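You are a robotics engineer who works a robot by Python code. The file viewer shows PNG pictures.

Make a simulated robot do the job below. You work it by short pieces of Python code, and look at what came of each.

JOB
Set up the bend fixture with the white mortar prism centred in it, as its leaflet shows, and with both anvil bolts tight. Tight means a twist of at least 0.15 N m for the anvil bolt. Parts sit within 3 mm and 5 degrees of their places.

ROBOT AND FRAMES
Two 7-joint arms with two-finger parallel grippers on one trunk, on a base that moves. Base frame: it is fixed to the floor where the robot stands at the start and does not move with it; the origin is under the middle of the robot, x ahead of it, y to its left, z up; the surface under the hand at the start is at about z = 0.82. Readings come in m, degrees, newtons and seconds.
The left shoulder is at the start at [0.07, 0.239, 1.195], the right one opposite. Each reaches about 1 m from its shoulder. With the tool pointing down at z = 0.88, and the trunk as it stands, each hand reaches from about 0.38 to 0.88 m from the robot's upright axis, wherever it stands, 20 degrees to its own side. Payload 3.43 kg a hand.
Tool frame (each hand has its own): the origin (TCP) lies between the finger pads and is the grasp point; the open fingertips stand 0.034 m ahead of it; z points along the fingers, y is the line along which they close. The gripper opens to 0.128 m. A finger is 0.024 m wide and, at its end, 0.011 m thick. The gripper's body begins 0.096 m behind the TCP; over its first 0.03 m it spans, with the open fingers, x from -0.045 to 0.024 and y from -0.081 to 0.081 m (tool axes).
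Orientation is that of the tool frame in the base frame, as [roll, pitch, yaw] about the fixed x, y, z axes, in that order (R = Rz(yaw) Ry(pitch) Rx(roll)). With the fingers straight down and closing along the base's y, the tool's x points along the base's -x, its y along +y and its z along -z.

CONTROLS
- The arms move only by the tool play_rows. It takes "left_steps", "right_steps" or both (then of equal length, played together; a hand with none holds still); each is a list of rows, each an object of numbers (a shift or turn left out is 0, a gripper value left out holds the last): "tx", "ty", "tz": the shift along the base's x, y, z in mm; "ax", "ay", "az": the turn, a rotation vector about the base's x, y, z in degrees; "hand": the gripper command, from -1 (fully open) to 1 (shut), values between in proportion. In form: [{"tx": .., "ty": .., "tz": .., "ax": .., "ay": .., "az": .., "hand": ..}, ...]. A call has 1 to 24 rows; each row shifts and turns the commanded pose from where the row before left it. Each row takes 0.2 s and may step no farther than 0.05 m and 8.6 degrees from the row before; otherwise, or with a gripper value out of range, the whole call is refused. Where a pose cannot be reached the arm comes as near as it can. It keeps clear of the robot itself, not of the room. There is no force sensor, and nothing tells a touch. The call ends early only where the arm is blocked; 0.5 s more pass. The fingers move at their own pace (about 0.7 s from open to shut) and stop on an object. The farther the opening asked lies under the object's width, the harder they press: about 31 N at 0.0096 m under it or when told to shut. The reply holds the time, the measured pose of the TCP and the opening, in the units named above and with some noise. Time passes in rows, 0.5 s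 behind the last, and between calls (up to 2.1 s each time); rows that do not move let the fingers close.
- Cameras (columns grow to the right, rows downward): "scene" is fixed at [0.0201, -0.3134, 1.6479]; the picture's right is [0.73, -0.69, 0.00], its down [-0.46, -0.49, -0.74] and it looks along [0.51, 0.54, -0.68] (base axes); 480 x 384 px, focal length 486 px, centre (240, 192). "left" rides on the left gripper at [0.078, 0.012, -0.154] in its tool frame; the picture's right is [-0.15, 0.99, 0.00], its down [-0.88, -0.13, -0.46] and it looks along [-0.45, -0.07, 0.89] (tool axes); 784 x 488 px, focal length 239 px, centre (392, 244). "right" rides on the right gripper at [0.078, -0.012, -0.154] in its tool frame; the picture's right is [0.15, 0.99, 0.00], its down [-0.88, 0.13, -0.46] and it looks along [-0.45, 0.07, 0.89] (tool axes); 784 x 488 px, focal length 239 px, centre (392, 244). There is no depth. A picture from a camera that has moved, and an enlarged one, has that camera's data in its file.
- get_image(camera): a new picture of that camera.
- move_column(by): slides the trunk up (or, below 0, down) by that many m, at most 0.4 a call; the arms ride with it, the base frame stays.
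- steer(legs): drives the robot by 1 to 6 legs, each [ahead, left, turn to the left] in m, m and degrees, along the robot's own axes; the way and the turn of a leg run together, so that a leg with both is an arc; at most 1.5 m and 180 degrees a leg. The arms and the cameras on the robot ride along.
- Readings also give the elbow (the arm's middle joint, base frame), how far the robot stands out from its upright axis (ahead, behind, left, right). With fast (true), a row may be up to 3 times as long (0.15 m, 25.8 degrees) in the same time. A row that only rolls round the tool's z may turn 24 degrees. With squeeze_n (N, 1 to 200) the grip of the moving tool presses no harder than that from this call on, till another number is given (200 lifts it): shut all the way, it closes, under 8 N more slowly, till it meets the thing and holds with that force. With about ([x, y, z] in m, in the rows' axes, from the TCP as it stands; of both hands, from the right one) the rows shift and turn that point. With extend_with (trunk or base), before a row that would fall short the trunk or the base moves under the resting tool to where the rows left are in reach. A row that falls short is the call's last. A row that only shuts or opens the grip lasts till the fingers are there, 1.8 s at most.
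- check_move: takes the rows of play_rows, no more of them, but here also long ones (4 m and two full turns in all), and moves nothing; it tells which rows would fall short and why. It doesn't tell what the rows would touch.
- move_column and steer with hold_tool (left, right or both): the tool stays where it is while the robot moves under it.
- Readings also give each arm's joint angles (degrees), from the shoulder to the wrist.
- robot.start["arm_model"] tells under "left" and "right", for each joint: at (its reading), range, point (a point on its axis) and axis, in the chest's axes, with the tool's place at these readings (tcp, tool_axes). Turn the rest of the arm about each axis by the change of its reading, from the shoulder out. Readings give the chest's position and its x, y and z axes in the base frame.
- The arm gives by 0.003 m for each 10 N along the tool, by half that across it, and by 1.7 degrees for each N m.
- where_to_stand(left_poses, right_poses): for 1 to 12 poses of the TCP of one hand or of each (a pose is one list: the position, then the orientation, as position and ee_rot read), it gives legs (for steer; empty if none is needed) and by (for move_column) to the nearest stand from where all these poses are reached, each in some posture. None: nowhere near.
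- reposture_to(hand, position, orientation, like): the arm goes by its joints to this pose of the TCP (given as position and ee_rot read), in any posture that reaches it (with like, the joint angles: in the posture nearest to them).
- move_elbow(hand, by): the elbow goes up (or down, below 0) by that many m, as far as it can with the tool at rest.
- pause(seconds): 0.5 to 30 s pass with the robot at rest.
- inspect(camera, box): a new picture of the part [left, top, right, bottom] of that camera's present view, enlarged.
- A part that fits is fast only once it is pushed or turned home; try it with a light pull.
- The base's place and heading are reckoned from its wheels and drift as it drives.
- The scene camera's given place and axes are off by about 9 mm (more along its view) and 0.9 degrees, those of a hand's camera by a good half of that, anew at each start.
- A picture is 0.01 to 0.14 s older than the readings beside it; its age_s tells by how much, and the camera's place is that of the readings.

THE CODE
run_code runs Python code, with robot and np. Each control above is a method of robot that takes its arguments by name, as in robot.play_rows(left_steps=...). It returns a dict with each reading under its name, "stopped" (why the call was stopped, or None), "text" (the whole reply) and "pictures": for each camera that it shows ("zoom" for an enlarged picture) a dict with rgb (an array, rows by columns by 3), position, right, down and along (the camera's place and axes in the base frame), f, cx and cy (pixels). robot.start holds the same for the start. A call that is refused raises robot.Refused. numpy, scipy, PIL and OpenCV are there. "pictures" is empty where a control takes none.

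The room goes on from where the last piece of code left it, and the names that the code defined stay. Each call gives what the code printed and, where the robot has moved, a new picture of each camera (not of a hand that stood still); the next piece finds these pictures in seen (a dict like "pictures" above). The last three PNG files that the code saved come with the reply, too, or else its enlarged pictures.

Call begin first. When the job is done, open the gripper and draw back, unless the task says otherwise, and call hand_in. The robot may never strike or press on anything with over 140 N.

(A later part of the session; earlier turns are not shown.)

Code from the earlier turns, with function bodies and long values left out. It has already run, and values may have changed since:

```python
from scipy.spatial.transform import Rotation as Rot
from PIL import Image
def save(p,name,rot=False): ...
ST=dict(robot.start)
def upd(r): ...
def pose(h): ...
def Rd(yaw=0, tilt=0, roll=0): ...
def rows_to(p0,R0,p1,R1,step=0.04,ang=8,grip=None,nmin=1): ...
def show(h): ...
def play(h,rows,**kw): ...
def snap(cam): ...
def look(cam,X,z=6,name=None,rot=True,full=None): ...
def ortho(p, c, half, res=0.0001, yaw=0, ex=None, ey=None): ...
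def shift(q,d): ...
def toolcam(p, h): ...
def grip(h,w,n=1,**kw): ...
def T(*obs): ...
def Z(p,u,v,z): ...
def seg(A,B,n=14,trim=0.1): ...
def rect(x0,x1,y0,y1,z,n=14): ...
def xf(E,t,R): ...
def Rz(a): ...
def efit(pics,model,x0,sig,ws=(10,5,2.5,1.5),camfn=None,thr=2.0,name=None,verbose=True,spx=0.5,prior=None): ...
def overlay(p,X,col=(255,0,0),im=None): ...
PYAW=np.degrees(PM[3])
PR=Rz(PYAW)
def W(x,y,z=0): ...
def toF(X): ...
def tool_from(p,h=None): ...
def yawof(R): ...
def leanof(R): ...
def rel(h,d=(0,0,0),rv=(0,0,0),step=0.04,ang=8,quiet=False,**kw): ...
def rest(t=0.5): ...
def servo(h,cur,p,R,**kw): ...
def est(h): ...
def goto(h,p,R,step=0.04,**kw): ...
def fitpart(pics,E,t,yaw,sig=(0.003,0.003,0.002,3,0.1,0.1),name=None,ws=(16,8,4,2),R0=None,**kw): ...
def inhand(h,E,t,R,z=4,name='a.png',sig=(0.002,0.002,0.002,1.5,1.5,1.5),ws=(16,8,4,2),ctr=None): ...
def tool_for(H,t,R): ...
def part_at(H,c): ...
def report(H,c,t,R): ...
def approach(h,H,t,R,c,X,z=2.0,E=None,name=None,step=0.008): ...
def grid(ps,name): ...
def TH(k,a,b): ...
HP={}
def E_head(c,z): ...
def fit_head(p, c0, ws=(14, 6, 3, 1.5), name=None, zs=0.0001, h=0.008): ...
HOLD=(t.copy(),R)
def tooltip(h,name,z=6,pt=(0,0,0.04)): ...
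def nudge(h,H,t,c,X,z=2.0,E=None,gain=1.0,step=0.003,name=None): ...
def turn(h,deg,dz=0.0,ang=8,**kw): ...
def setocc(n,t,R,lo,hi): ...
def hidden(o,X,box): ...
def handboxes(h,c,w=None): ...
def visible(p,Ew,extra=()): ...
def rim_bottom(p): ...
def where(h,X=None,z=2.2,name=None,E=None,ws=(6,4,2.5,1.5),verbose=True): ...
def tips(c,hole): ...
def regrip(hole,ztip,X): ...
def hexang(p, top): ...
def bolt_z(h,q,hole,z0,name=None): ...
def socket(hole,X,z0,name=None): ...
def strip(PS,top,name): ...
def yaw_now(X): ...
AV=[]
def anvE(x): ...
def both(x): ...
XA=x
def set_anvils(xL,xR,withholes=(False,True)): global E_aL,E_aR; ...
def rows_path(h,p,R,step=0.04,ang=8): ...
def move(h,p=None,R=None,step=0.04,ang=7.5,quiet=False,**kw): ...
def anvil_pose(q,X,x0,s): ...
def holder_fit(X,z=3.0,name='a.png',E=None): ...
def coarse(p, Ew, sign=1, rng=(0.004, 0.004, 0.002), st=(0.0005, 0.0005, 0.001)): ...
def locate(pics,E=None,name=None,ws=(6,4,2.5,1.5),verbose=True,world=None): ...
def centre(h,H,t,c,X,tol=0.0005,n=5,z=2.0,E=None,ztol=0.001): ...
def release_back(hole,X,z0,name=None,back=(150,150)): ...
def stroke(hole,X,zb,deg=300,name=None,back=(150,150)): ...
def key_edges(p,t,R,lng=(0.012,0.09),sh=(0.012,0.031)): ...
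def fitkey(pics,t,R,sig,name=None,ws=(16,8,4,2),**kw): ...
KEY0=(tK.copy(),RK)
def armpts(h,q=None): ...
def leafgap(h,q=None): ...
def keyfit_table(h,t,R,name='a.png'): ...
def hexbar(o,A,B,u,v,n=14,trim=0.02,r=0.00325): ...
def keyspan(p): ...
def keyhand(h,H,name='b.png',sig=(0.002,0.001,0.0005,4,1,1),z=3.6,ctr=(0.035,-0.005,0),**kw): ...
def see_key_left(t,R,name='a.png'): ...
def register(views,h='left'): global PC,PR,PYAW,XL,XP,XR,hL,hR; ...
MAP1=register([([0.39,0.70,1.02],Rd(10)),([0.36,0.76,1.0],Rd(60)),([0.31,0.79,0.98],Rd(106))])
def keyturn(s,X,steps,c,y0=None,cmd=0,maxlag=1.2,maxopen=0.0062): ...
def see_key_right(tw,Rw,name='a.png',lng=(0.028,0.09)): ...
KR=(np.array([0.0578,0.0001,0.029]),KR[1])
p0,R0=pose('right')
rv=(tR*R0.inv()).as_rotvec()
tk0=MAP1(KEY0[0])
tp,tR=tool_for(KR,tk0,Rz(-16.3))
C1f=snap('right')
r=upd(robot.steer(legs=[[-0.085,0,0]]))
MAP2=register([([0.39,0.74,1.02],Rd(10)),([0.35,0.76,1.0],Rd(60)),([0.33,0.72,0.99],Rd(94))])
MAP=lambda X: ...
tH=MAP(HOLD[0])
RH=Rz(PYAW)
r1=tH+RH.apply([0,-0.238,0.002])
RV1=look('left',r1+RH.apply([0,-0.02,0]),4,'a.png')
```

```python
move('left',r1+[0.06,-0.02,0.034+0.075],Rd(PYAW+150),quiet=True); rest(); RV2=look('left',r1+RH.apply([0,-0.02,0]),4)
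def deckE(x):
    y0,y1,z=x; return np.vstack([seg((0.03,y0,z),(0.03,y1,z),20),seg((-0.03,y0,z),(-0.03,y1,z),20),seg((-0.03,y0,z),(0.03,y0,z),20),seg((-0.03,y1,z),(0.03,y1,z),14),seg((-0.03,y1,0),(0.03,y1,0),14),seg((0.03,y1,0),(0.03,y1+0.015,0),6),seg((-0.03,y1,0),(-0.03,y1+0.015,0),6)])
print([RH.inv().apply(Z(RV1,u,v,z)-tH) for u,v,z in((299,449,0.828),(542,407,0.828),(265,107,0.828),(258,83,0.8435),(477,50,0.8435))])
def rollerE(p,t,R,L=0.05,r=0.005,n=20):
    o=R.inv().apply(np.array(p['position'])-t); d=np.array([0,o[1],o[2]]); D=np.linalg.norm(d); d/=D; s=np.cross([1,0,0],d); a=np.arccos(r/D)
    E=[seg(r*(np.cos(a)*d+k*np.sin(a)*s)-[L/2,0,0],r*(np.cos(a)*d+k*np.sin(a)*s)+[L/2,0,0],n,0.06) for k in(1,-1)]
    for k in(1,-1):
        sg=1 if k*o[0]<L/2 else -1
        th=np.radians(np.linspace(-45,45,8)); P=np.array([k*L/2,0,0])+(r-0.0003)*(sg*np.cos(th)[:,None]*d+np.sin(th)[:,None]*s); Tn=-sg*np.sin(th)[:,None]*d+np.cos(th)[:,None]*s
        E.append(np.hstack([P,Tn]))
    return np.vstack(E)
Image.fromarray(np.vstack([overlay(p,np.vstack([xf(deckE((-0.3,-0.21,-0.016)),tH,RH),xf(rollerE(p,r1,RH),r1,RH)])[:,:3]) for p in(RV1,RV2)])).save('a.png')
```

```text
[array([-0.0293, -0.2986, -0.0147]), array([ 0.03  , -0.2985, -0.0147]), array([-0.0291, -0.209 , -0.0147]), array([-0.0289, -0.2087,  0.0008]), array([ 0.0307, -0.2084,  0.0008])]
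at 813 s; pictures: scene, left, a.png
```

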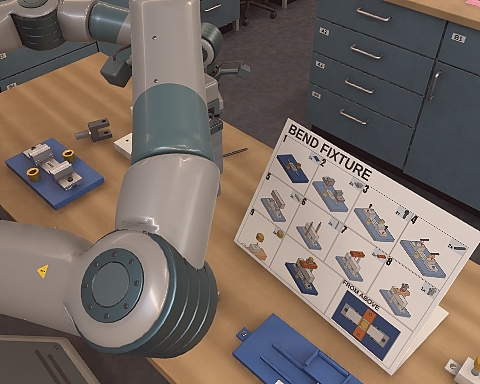

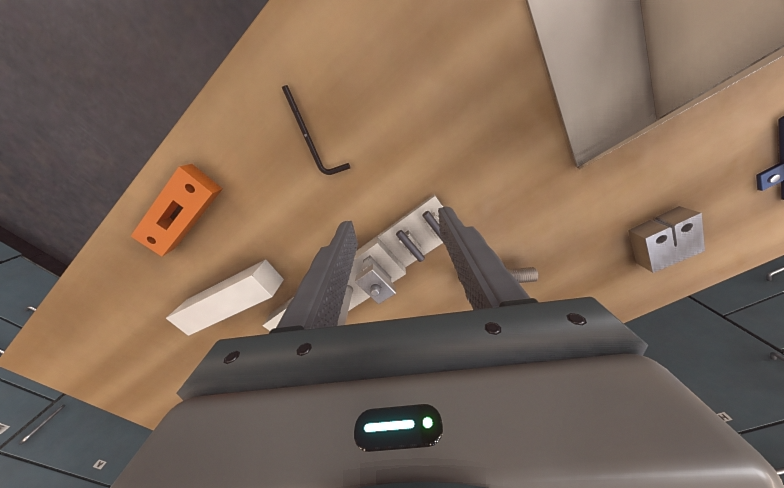

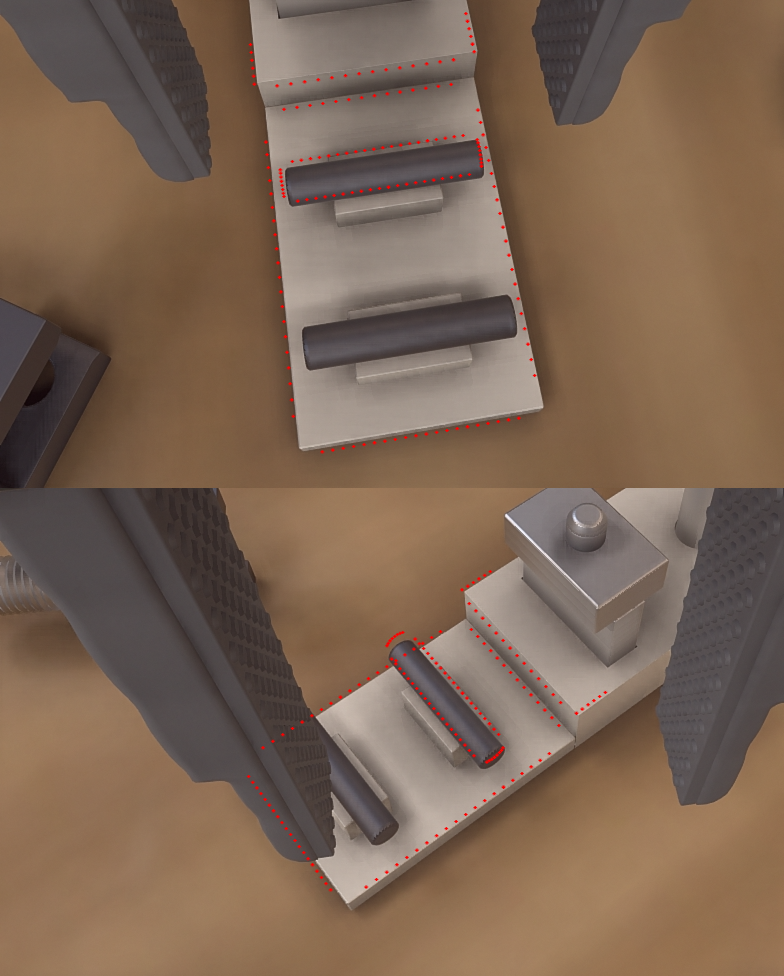

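```python
E_deck=deckE((-0.3,-0.21,-0.016))
def loc_deck(p,E=None):
    Ew=visible(p,xf(E_deck if E is None else E,tH,RH)); x=locate([p],world=Ew); return shift(p,x)
Q=[loc_deck(p) for p in(RV1,RV2)]
r1=tH+RH.apply([0,-0.24,0.0])
def m(x): return [xf(rollerE(p,x[:3],RH,x[3],x[4]),x[:3],RH) for p in Q]
d=coarse(Q[0],m(np.r_[r1,0.05,0.005])[0],rng=(0.002,0.003,0.0))
x,sd=efit(Q,m,np.r_[r1+d,0.05,0.005],[0.001,0.001,0.002,0.001,0.0003],ws=(8,4,2),name='a.png'); print(RH.inv().apply(x[:3]-tH),x[3:],sd)
```

```text
efit n 100 good 92 of 100
  cam shift [-0.51 -1.37 -0.14] [-0.01 -0.    0.09] sd [0.29 0.28 0.18]
  efit n 77 good 74 of 78
  cam shift [-0.62 -1.38  0.28] [-0.01  0.03  0.03] sd [0.31 0.35 0.34]
  efit n 112 good 111 of 112
[ 0.     -0.2399 -0.0008] [0.0499 0.0049] [0.     0.0001 0.0002 0.0001 0.    ]
at 813 s; pictures: a.png
```

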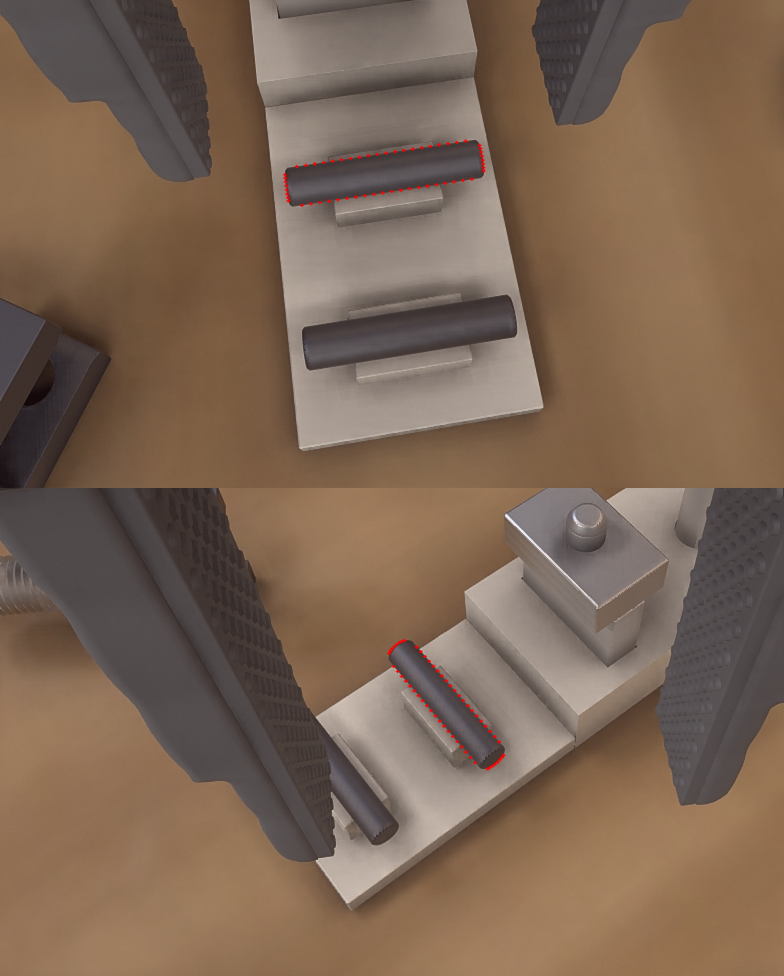

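```python
PC0=np.array([0.3173,0.7022,0.8397]); PR0=Rz(4.033622877720996)
tR0=PC0+PR0.apply([XA[10],XA[11],0]); RR0=PR0*Rz(-90)
ims=[]
for i in(0,3):
    p=AV[i][2]; s=1 if RR0.inv().apply(p['position']-tR0)[1]>0 else -1
    ims.append(ortho(p,tR0+RR0.apply([-0.036,s*0.025,0.028]),(0.010,0.016),0.00004,ex=np.array([0,0,1.]),ey=RR0.apply([1,0,0])))
Image.fromarray(np.vstack(ims)).save('b.png')
def deck_where(X):
    f=snap('left'); p=look('left',X,3.5,full=f); q=loc_deck(p); return tool_from(q,'left'),q
def pick_roller(y):
    rc=tH+RH.apply([0,y,-0.0008]); X=tH+RH.apply([0,-0.255,-0.005])
    move('left',rc+[0,0,0.10],Rd(PYAW+90),quiet=True); grip('left',0.064); move('left',rc+[0,0,0.033+0.014],Rd(PYAW+90),step=0.015,quiet=True); rest()
    c,q=deck_where(X); servo('left',c,rc+[0,0,0.036],Rd(PYAW+90),step=0.005,quiet=True); rest()
    for k in range(4):
        c,q=deck_where(X); it=c[1].inv().apply(rc-c[0]); print('  roller in tool',it*1000,leanof(c[1]))
        if abs(it[2]-0.0328)<0.0005 and abs(it[1])<0.0006 and abs(it[0])<0.0015: break
        rel('left',c[1].apply([it[0]*0.7,it[1]*0.85,it[2]-0.0328]),quiet=True); rest()
    return rc,c
rc,c=pick_roller(-0.24); tooltip('left','a.png',z=4,pt=(0,0,0.033))
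```

```text
efit n 100 good 93 of 100
  cam shift [-1.56 -0.02 -0.6 ] [0.01 0.03 0.01] sd [0.26 0.24 0.17]
  efit n 100 good 66 of 100
  cam shift [-0.81 -0.23  0.66] [-0.03  0.01  0.  ] sd [0.25 0.23 0.2 ]
  roller in tool [ 0.7555  0.0805 34.7654] [ 0.26 -0.16]
  efit n 100 good 93 of 100
  cam shift [-0.57 -0.74  0.7 ] [ 0.01  0.01 -0.03] sd [0.25 0.23 0.16]
  roller in tool [-0.3276  0.4492 33.6661] [ 0.22 -0.11]
  efit n 100 good 95 of 100
  cam shift [-0.55 -0.75  0.66] [ 0.01  0.01 -0.03] sd [0.25 0.23 0.16]
  roller in tool [-0.3383  0.4532 33.7216] [ 0.22 -0.11]
  efit n 100 good 90 of 100
  cam shift [-0.68 -0.24  0.5 ] [0.02 0.01 0.02] sd [0.25 0.22 0.16]
  roller in tool [ 0.0863  0.0879 32.5821] [ 0.24 -0.18]
at 822 s; pictures: scene, left, b.png, a.png
```

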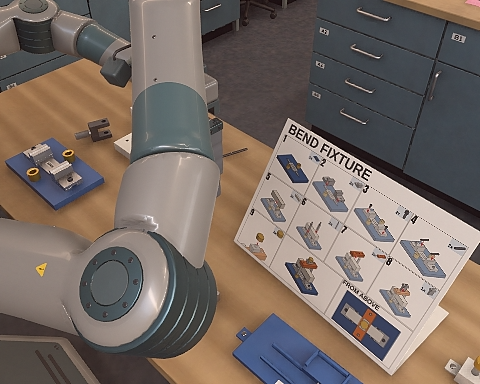

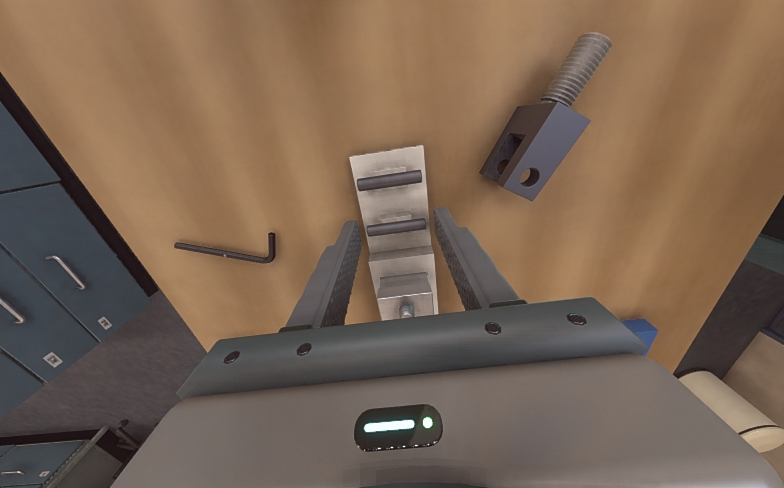

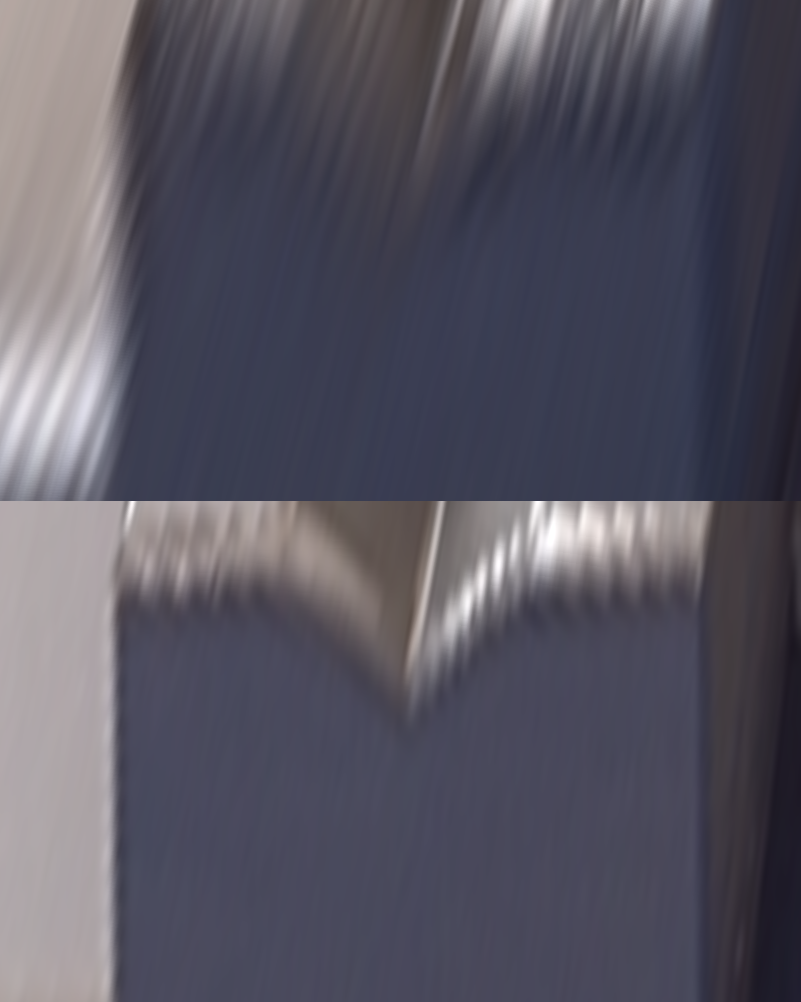

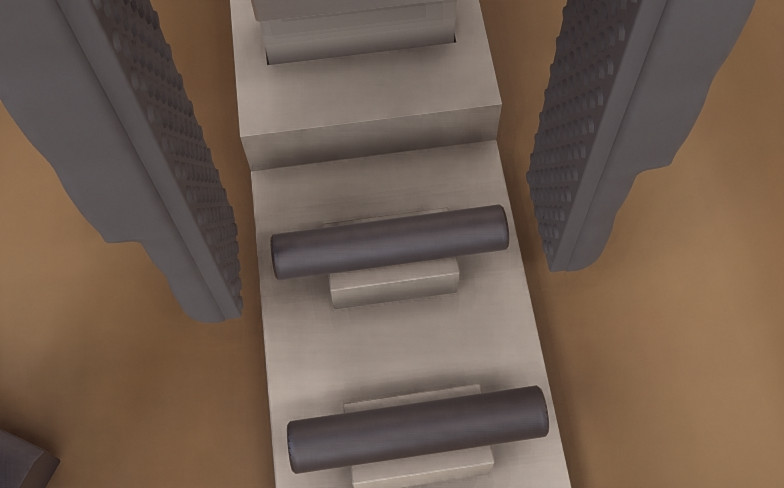

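```python
def take_roller():
    grip('left',0.054,2); print(grip('left',0.0,4))
    rel('left',[0,0,0.03],step=0.006,quiet=True); rest()
    p=tooltip('left',None,z=4,pt=(0,0,0.033)); q=toolcam(p,'left'); Rt=Rd(90).inv(); t0=np.array([0,0,0.0326])
    E=rollerE(q,t0,Rt)[:40]
    t,R=fitpart([q],E,t0,0,sig=(0.001,0.0001,0.0002,1,0.2,0.2),R0=Rt,name='a.png',ws=(8,4,2)); return t,R
HRo=take_roller()
def roller_over(H,seat,yaw,X):
    Rr=Rz(yaw-90)
    tp,tR=tool_for(H,seat+[0,0,0.05],Rr); rel('left',[0,0,0.12],quiet=True); move('left',[0.42,0.50,1.02],Rd(PYAW+90),quiet=True); move('left',tp+[0,0,0.03],tR,quiet=True)
    tp,tR=tool_for(H,seat+[0,0,0.012],Rr); move('left',tp,tR,step=0.015); rest()
    c,q=where('left',X,z=2.0,name='b.png'); report(H,c,seat,Rr)
    c,q=approach('left',H,seat+[0,0,0.005],Rr,c,X); report(H,c,seat,Rr)
    c=centre('left',H,seat+[0,0,0.0016],c,X,tol=0.0005,ztol=0.0005); report(H,c,seat,Rr); return c
seatL=W(-0.12,49.7,36.07); seatR=W(-0.29,-49.75,36.07)
c=roller_over(HRo,seatL,PYAW+90,W(0,20,15)); tooltip('left','c.png',z=4,pt=(0,0,0.033))
```

```text
0.0489
  efit n 40 good 40 of 40
  part [-0.0001 -0.      0.0327] ypr [-89.62  -0.01 180.  ] sd [0.09 0.1  0.2 ] [0.16 0.2  0.2 ]
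left [0.31   0.752  0.9223] [-179.9, 0.0, -85.4] open 0.0489 J [98.1, 47.4, -107.2, 137.8, -95.0, 78.4, 4.2] t 832.9
  efit n 274 good 243 of 343
  cam shift [ 0.34 -0.55 -0.72] [ 0.02 -0.07 -0.08] sd [0.23 0.2  0.13]
  off (fixture mm) [-2.6  -0.03 13.  ] rot [ 0.02 -0.02 -0.09]
  efit n 269 good 243 of 336
  cam shift [-1.71 -1.62 -0.61] [ 0.01 -0.01  0.01] sd [0.21 0.19 0.12]
  asked [ 2.61  0.04 -8.  ] got [ 2.46 -0.17 -8.19]
  off (fixture mm) [-0.12 -0.2   4.81] rot [ 0.02 -0.05 -0.12]
  now [-0.47 -0.6  -0.07]
  now [-0.13  0.89 -0.35]
  now [ 0.92 -0.44 -0.48]
  now [ 0.09 -0.13 -0.71]
  now [ 0.33  0.08 -0.52]
  off (fixture mm) [0.33 0.08 1.08] rot [ 0.01 -0.11 -0.11]
at 840 s; pictures: scene, left, a.png, b.png, c.png
```

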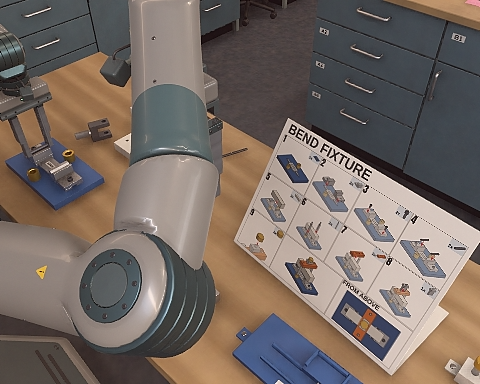

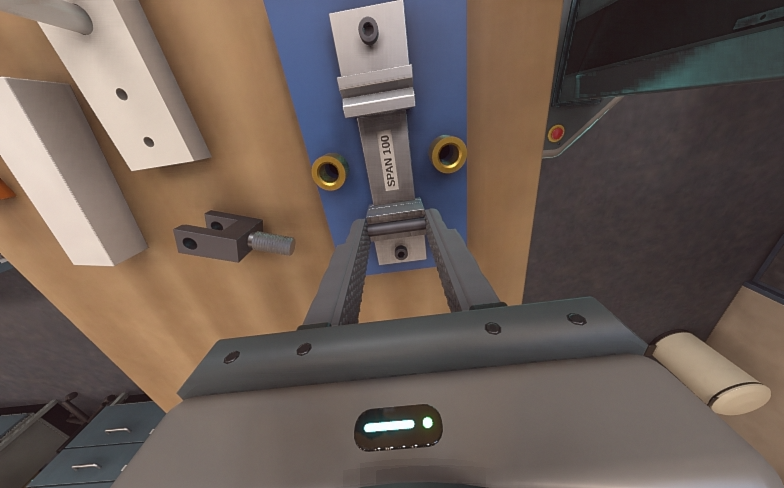

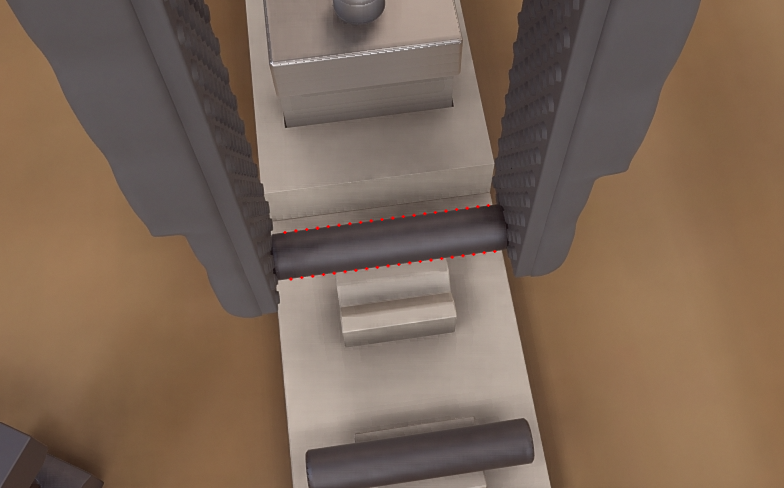

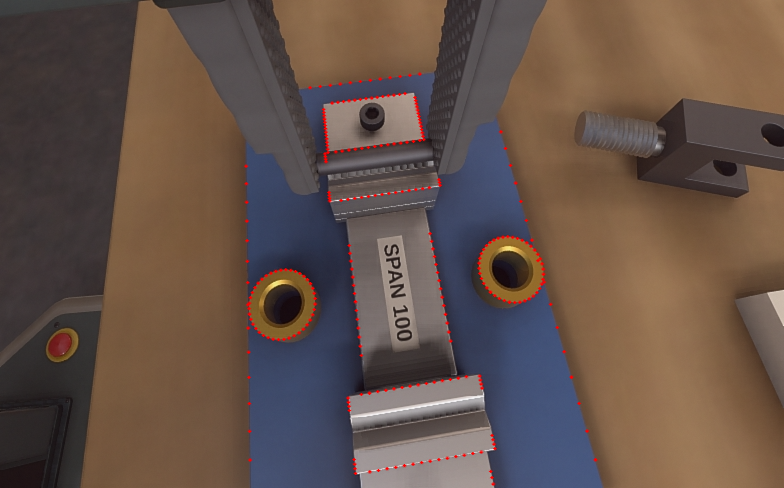

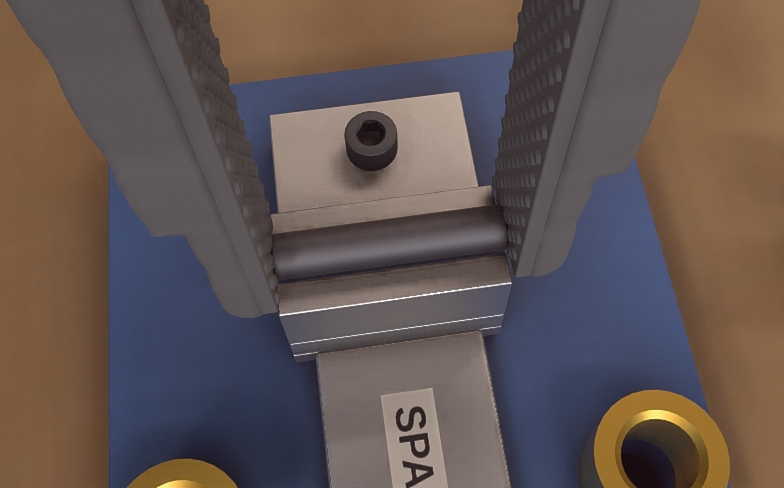

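```python
def roller_check(seat,X,name='a.png'):
    c,q=where('left',X,z=2.0,verbose=False); p=look('left',seat,5); p=dict(p,position=q['position'],right=q['right'],down=q['down'],along=q['along'])
    t,R=fitpart([p],rollerE(p,seat,PR),seat,0,sig=(0.002,0.0005,0.0005,1,0.01,0.1),R0=PR,name=name,ws=(8,4,2)); print('  roller at',toF(t))
grip('left',0.054,2); grip('left',0.066,2); rel('left',[0,0,0.03],step=0.01); rest(); roller_check(seatL,W(0,20,15),'b.png')
rel('left',[0,0,0.10],quiet=True); move('left',[0.42,0.50,1.03],Rd(PYAW+90),quiet=True); move('left',tH+RH.apply([0,-0.28,0.18]),Rd(PYAW+90),quiet=True)
rc,c=pick_roller(-0.28); tooltip('left','a.png',z=4,pt=(0,0,0.033))
```

```text
left [0.3126 0.7535 0.9405] [180.0, 0.0, -85.4] open 0.0658 J [101.2, 47.7, -106.2, 137.6, -90.9, 79.1, 2.9] t 842.9
  efit n 55 good 50 of 56
  part [0.3135 0.7536 0.8749] ypr [4.2 0.  0. ] sd [0.05 0.12 0.31] [0.12 0.01 0.1 ]
  roller at [ 0.2329 50.0455 35.7237]
  efit n 99 good 97 of 100
  cam shift [-1.27 -1.68  0.47] [0.   0.02 0.01] sd [0.28 0.23 0.22]
  efit n 100 good 97 of 100
  cam shift [-1.3  -1.53  1.09] [0.02 0.02 0.01] sd [0.26 0.21 0.21]
  roller in tool [ 0.5245 -0.3293 36.2855] [-0.08 -0.14]
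  efit n 100 good 98 of 100
  cam shift [-1.31 -0.46  0.87] [0.02 0.02 0.05] sd [0.26 0.2  0.21]
  roller in tool [ 0.5266 -0.1223 32.8049] [-0.1  -0.04]
at 856 s; pictures: scene, left, b.png, a.png
```

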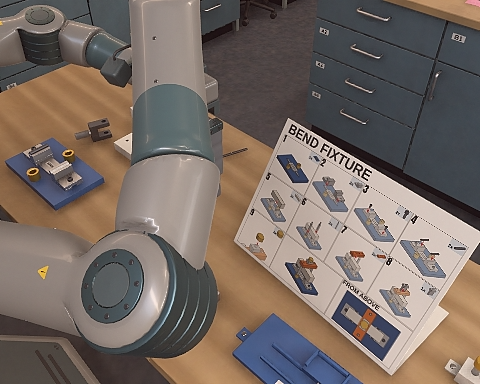

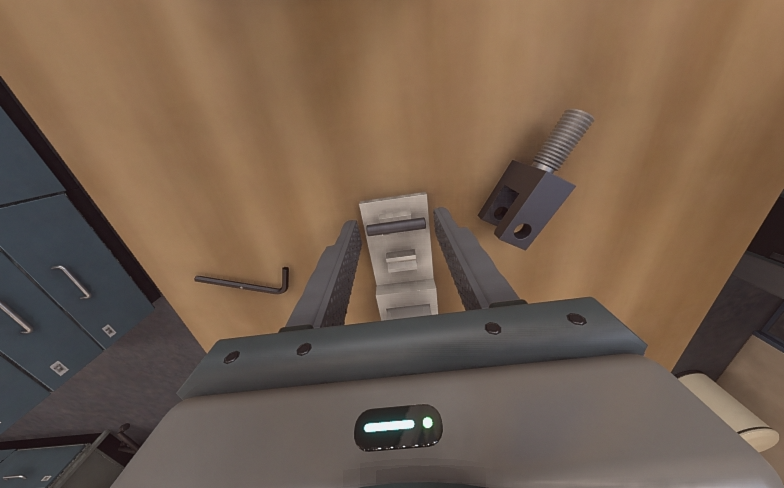

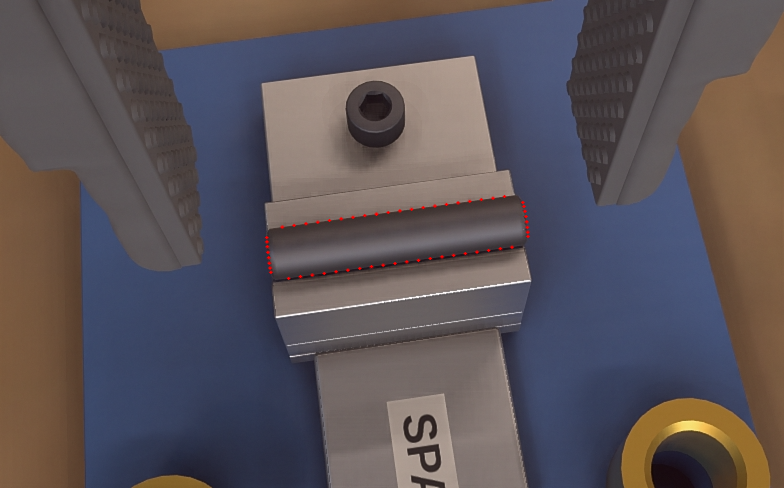

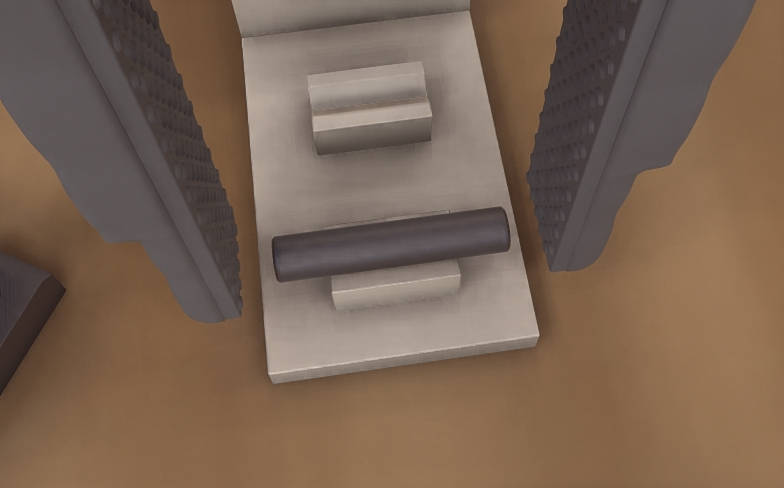

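```python
HRo=take_roller()
c=roller_over(HRo,seatR,PYAW+90,W(0,-50,15)); tooltip('left','c.png',z=4,pt=(0,0,0.033))
```

```text
0.0487
  efit n 40 good 40 of 40
  part [0.0005 0.     0.0327] ypr [ -89.42   -0.01 -180.  ] sd [0.09 0.1  0.2 ] [0.16 0.2  0.2 ]
left [0.3191 0.6547 0.9215] [-179.7, 0.2, -84.9] open 0.0487 J [98.7, 30.8, -107.4, 132.6, -93.7, 75.7, 15.7] t 865.8
  efit n 188 good 160 of 189
  cam shift [-0.92 -1.64  0.08] [-0.05  0.   -0.01] sd [0.26 0.23 0.19]
  off (fixture mm) [-0.41 -0.   12.47] rot [ 0.1  -0.29  0.21]
  efit n 192 good 154 of 192
  cam shift [-1.67 -2.05  0.72] [-0.06  0.   -0.01] sd [0.25 0.23 0.18]
  asked [ 0.58  0.06 -7.47] got [ 1.07 -0.28 -7.94]
  off (fixture mm) [ 0.42 -0.36  4.54] rot [-0.04  0.12 -0.15]
  now [-0.    0.36 -0.14]
  off (fixture mm) [-0.    0.36  1.46] rot [ 0.01  0.11 -0.19]
at 869 s; pictures: scene, left, a.png, b.png, c.png
```

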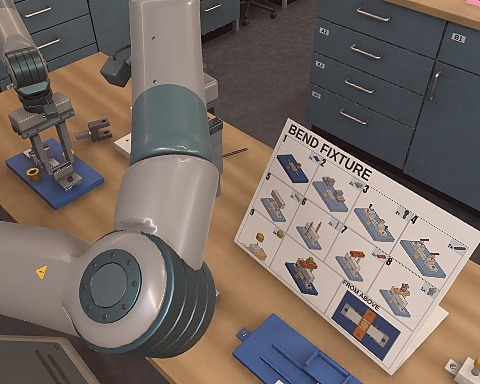

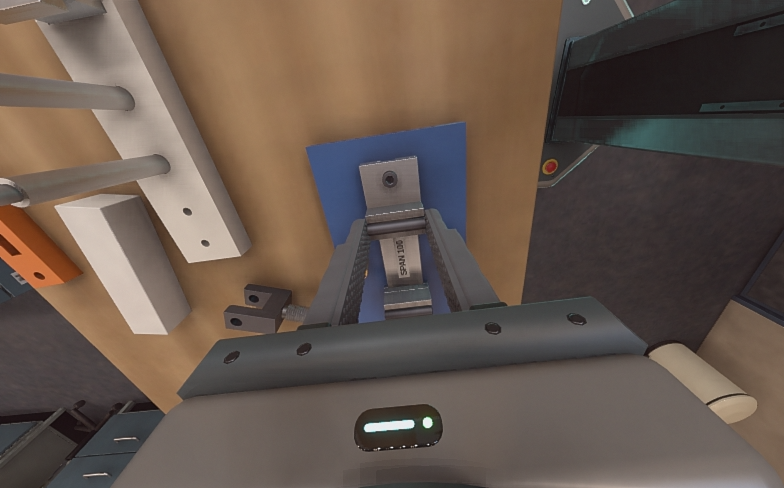

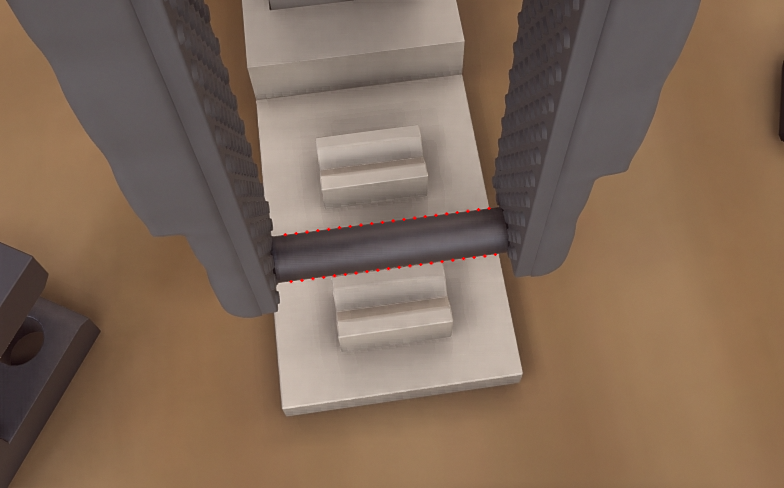

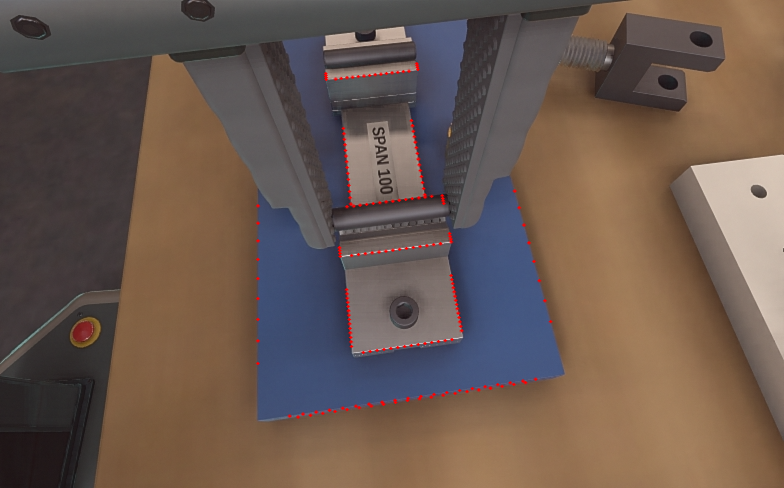

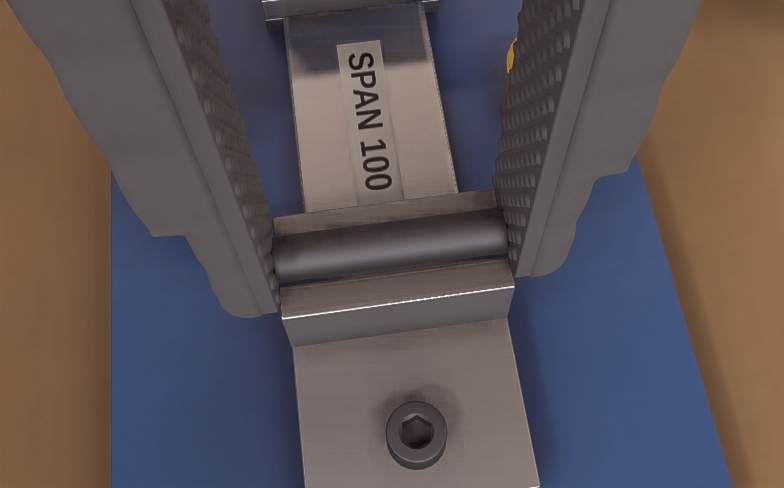

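```python
grip('left',0.054,2); grip('left',0.066,2); rel('left',[0,0,0.03],step=0.01); rest(); roller_check(seatR,W(0,-50,15),'c.png')
rel('left',[0,0,0.10],quiet=True); grip('left',0.128)
move('left',[0.58,0.74,1.05],Rd(20)); rest(); PV1=look('left',[0.61,0.70,0.85],3.4,'a.png'); BV1=look('left',[0.72,0.645,0.83],5)
move('left',[0.61,0.74,1.04],Rd(82)); rest(); PV2=look('left',[0.61,0.70,0.85],2.6,'b.png'); BV2=look('left',[0.72,0.645,0.83],4)
```

```text
left [0.3217 0.6569 0.9394] [179.8, 0.1, -85.3] open 0.0655 J [101.0, 31.3, -106.3, 132.4, -90.1, 76.0, 13.9] t 871.1
  efit n 56 good 53 of 56
  part [0.3202 0.6544 0.8751] ypr [ 4.15 -0.   -0.  ] sd [0.04 0.1  0.28] [0.12 0.01 0.1 ]
  roller at [ -0.4783 -49.3879  35.8964]
left [0.5797 0.7391 1.0504] [-179.8, -0.4, -160.0] open 0.128 J [102.2, 30.8, -95.7, 82.1, -79.4, 91.8, -109.6] t 876.4
left [0.6099 0.7392 1.0385] [-179.9, 0.5, -98.0] open 0.128 J [102.2, 27.6, -99.1, 75.2, -79.4, 89.6, -51.8] t 879.2
at 880 s; pictures: scene, left, c.png, a.png, b.png
```

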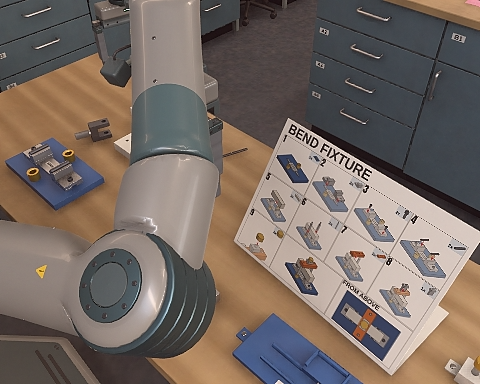

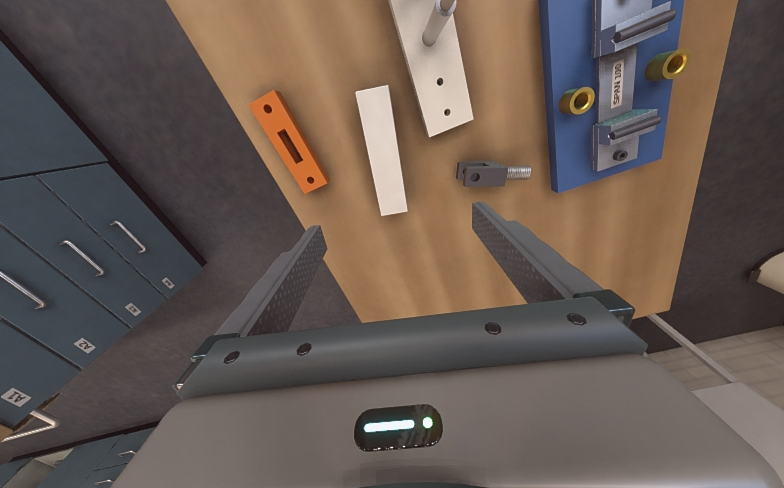

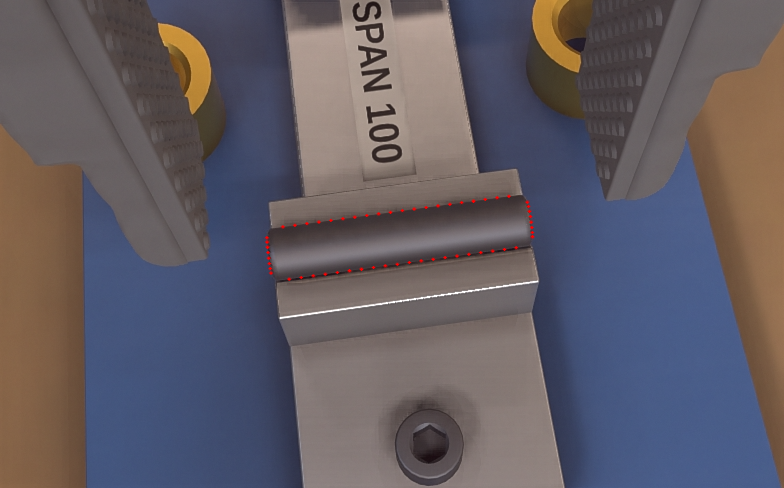

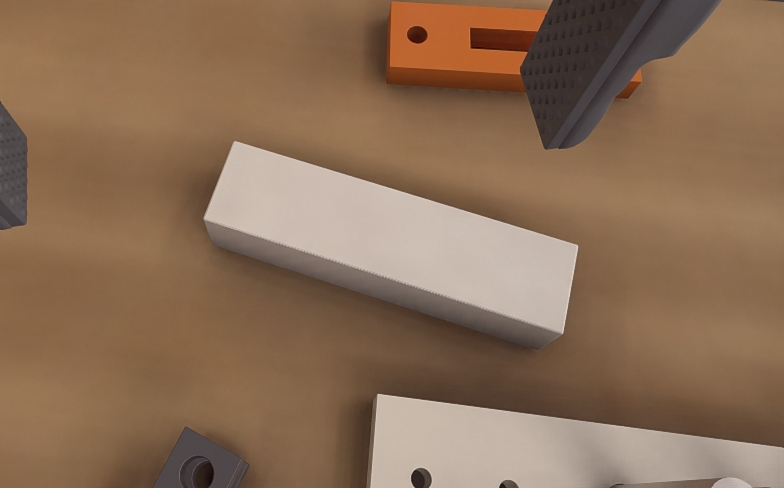

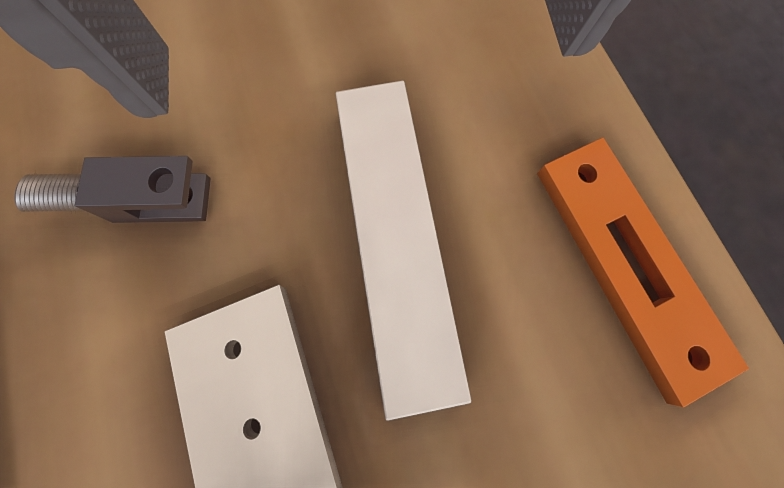

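```python
PP=[T((PV1,*a),(PV2,*b)) for a,b in(((235,141),(404,81)),((204,218),(336.5,92)),((563,333),(386.5,420)),((578,245.5),(471,402)))]
for X,e in PP: print(X,e)
Pq=np.array([X for X,e in PP]); tP=Pq.mean(0); dP=(Pq[0]+Pq[1]-Pq[2]-Pq[3])/2; yP=np.degrees(np.arctan2(dP[1],dP[0])); print(tP,np.linalg.norm(dP),yP,np.linalg.norm(Pq[0]-Pq[1]))
for n,a,b in(('hole',(417,35),(587.5,173)),('c1',(391.5,2),(604,139)),('c2',(389,67),(544,167)),('slot',(471,28),(626,215.5))): print(n,T((PV1,*a),(PV2,*b)))
print([Z(PV2,u,v,0.84) for u,v in((587.5,173),(699,358),(604,139),(544,167),(683,407),(747,369),(626,215.5),(606,224),(654,305.5),(674.5,295))])
```

```text
[0.6418 0.7799 0.8592] [[1.6, 2.0], [0.6, -2.0]]
[0.6031 0.7847 0.8592] [[1.7, 2.1], [0.7, -2.0]]
[0.5842 0.6275 0.8612] [[2.9, 2.4], [0.9, -3.6]]
[0.6229 0.623  0.8603] [[2.7, 2.2], [0.7, -3.5]]
[0.613  0.7038 0.86  ] 0.15819989490659994 83.12571364396665 0.03899567898317072
hole (array([0.7263, 0.7044, 0.8407]), [[1.5, 1.7], [0.6, -2.0]])
c1 (array([0.7454, 0.7201, 0.838 ]), [[0.9, 1.2], [0.4, -1.3]])
c2 (array([0.7054, 0.7153, 0.8385]), [[0.7, 0.9], [0.3, -1.0]])
slot (array([0.7363, 0.6774, 0.8404]), [[1.6, 1.8], [0.6, -2.3]])
[array([0.7274, 0.7054, 0.84  ]), array([0.74  , 0.6068, 0.84  ]), array([0.7451, 0.7204, 0.84  ]), array([0.7053, 0.7156, 0.84  ]), array([0.722 , 0.5909, 0.84  ]), array([0.76  , 0.5959, 0.84  ]), array([0.7373, 0.6784, 0.84  ]), array([0.7248, 0.6775, 0.84  ]), array([0.7302, 0.6342, 0.84  ]), array([0.7427, 0.6356, 0.84  ])]
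at 880 s; pictures: none, as the robot has not moved
```

```python
def prismE(L=0.0798,w=0.0198): return rect(-L,L,-w,w,0.04,24)
def prism_fit(t,yaw,name='a.png',z=2.2,zs=0.0003,rng=(0.004,0.004,0.0)):
    f=snap('left'); p=look('left',t+[0,0,0.04],z,full=f); R=Rz(yaw)
    El=xf(visible(p,xf(prismE(),t,R))-np.r_[t,0,0,0],0,R.inv())
    d=coarse(p,xf(El,t,R),rng=rng); t,R=fitpart([p],El,t+d,yaw,sig=(0.002,0.002,zs,1,0.05,0.05),name=name,ws=(6,4,2)); return t,R,tool_from(p)
grip('left',0.064); tP=np.array([0.613,0.7038,0.8195])
goto('left',tP+[0,0,0.04+0.034+0.03],Rd(83.1),step=0.025)
t,R,c=prism_fit(tP,83.1,zs=0.002); yP=R.as_euler('ZYX',degrees=True)[0]; print('in tool',c[1].inv().apply(t-c[0])*1000)
servo('left',c,t+[0,0,0.034+0.011],Rd(yP),step=0.012); rest()
t,R,c=prism_fit(t,yP,name='b.png',zs=0.001); it=c[1].inv().apply(t-c[0]); print('in tool',it*1000,leanof(c[1]),yawof(c[1]))
```

```text
left [0.6115 0.7046 0.9246] [179.8, 0.1, -96.9] open 0.0644 J [94.3, 24.0, -102.8, 74.5, -83.4, 80.3, -48.0] t 883.7
  efit n 96 good 96 of 96
  part [0.6139 0.702  0.8177] ypr [83.46  0.01 -0.  ] sd [0.06 0.06 0.16] [0.07 0.05 0.05]
in tool [  2.1255  -1.1869 105.2739]
left [0.6138 0.7026 0.8634] [179.9, -0.4, -96.7] open 0.0644 J [89.3, 23.0, -103.8, 72.1, -86.1, 76.1, -48.5] t 885.3
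  efit n 50 good 50 of 72
  part [0.6142 0.7042 0.8186] ypr [83.33  0.   -0.  ] sd [0.05 0.14 0.29] [0.06 0.05 0.05]
in tool [-1.3071  1.3416 44.9241] [-0.18 -0.39] 83.4394707140862
at 886 s; pictures: scene, left, a.png, b.png
```

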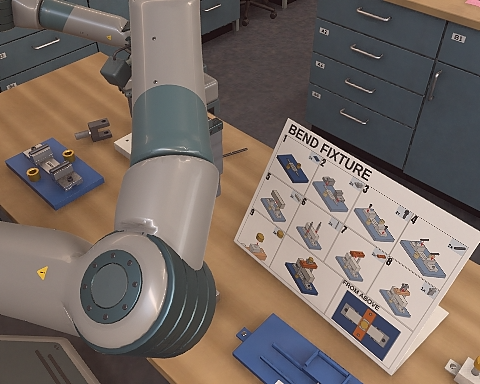

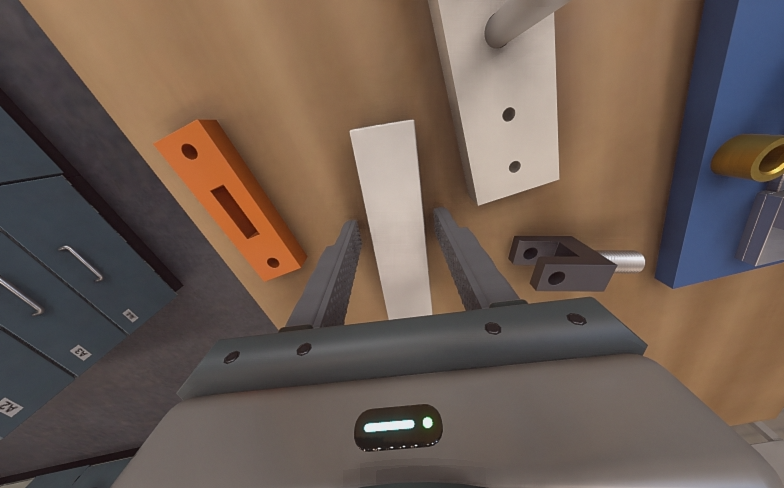

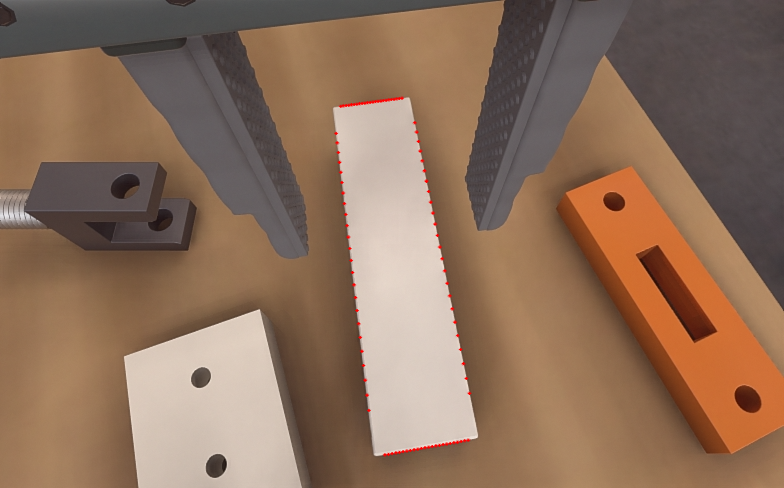

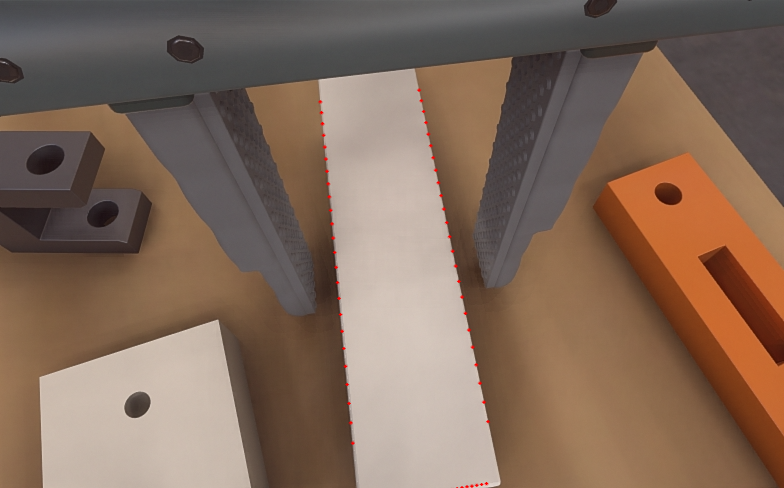

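```python
rel('left',c[1].apply([it[0],it[1],0]),quiet=True); grip('left',0.046,2); print(grip('left',0.0,4))
def prism_hand(H,name='a.png'):
    E=np.vstack([seg((-0.0798,-0.0198,0.04),(-0.0798,0.0198,0.04),24),seg((-0.0798,0.0198,0.04),(0.05,0.0198,0.04),24),seg((-0.0798,-0.0198,0.04),(0.05,-0.0198,0.04),24)])
    return inhand('left',E,H[0],H[1],z=2.2,name=name,sig=(0.002,0.001,0.0005,0.5,0.1,0.5),ws=(8,4,2),ctr=(-0.025,0,0.04))
HPz=prism_hand((np.array([0,0,0.045]),Rd(0).inv()),'b.png')
rel('left',[0,0,0.02],step=0.005,quiet=True); rel('left',[0,0,0.10],step=0.025); rest()
HPz=prism_hand(HPz)
```

```text
0.04
  efit n 72 good 69 of 72
  part [0.0011 0.0002 0.0452] ypr [-179.87   -0.04  180.  ] sd [0.25 0.08 0.28] [0.06 0.1  0.35]
left [0.6115 0.7019 0.9849] [179.9, -0.3, -96.6] open 0.04 J [98.0, 24.3, -100.3, 74.7, -81.0, 85.0, -47.8] t 891.8
  efit n 72 good 63 of 72
  part [0.0012 0.0001 0.0456] ypr [-179.87   -0.17 -180.  ] sd [0.26 0.09 0.3 ] [0.07 0.1  0.36]
at 892 s; pictures: scene, left, b.png, a.png
```

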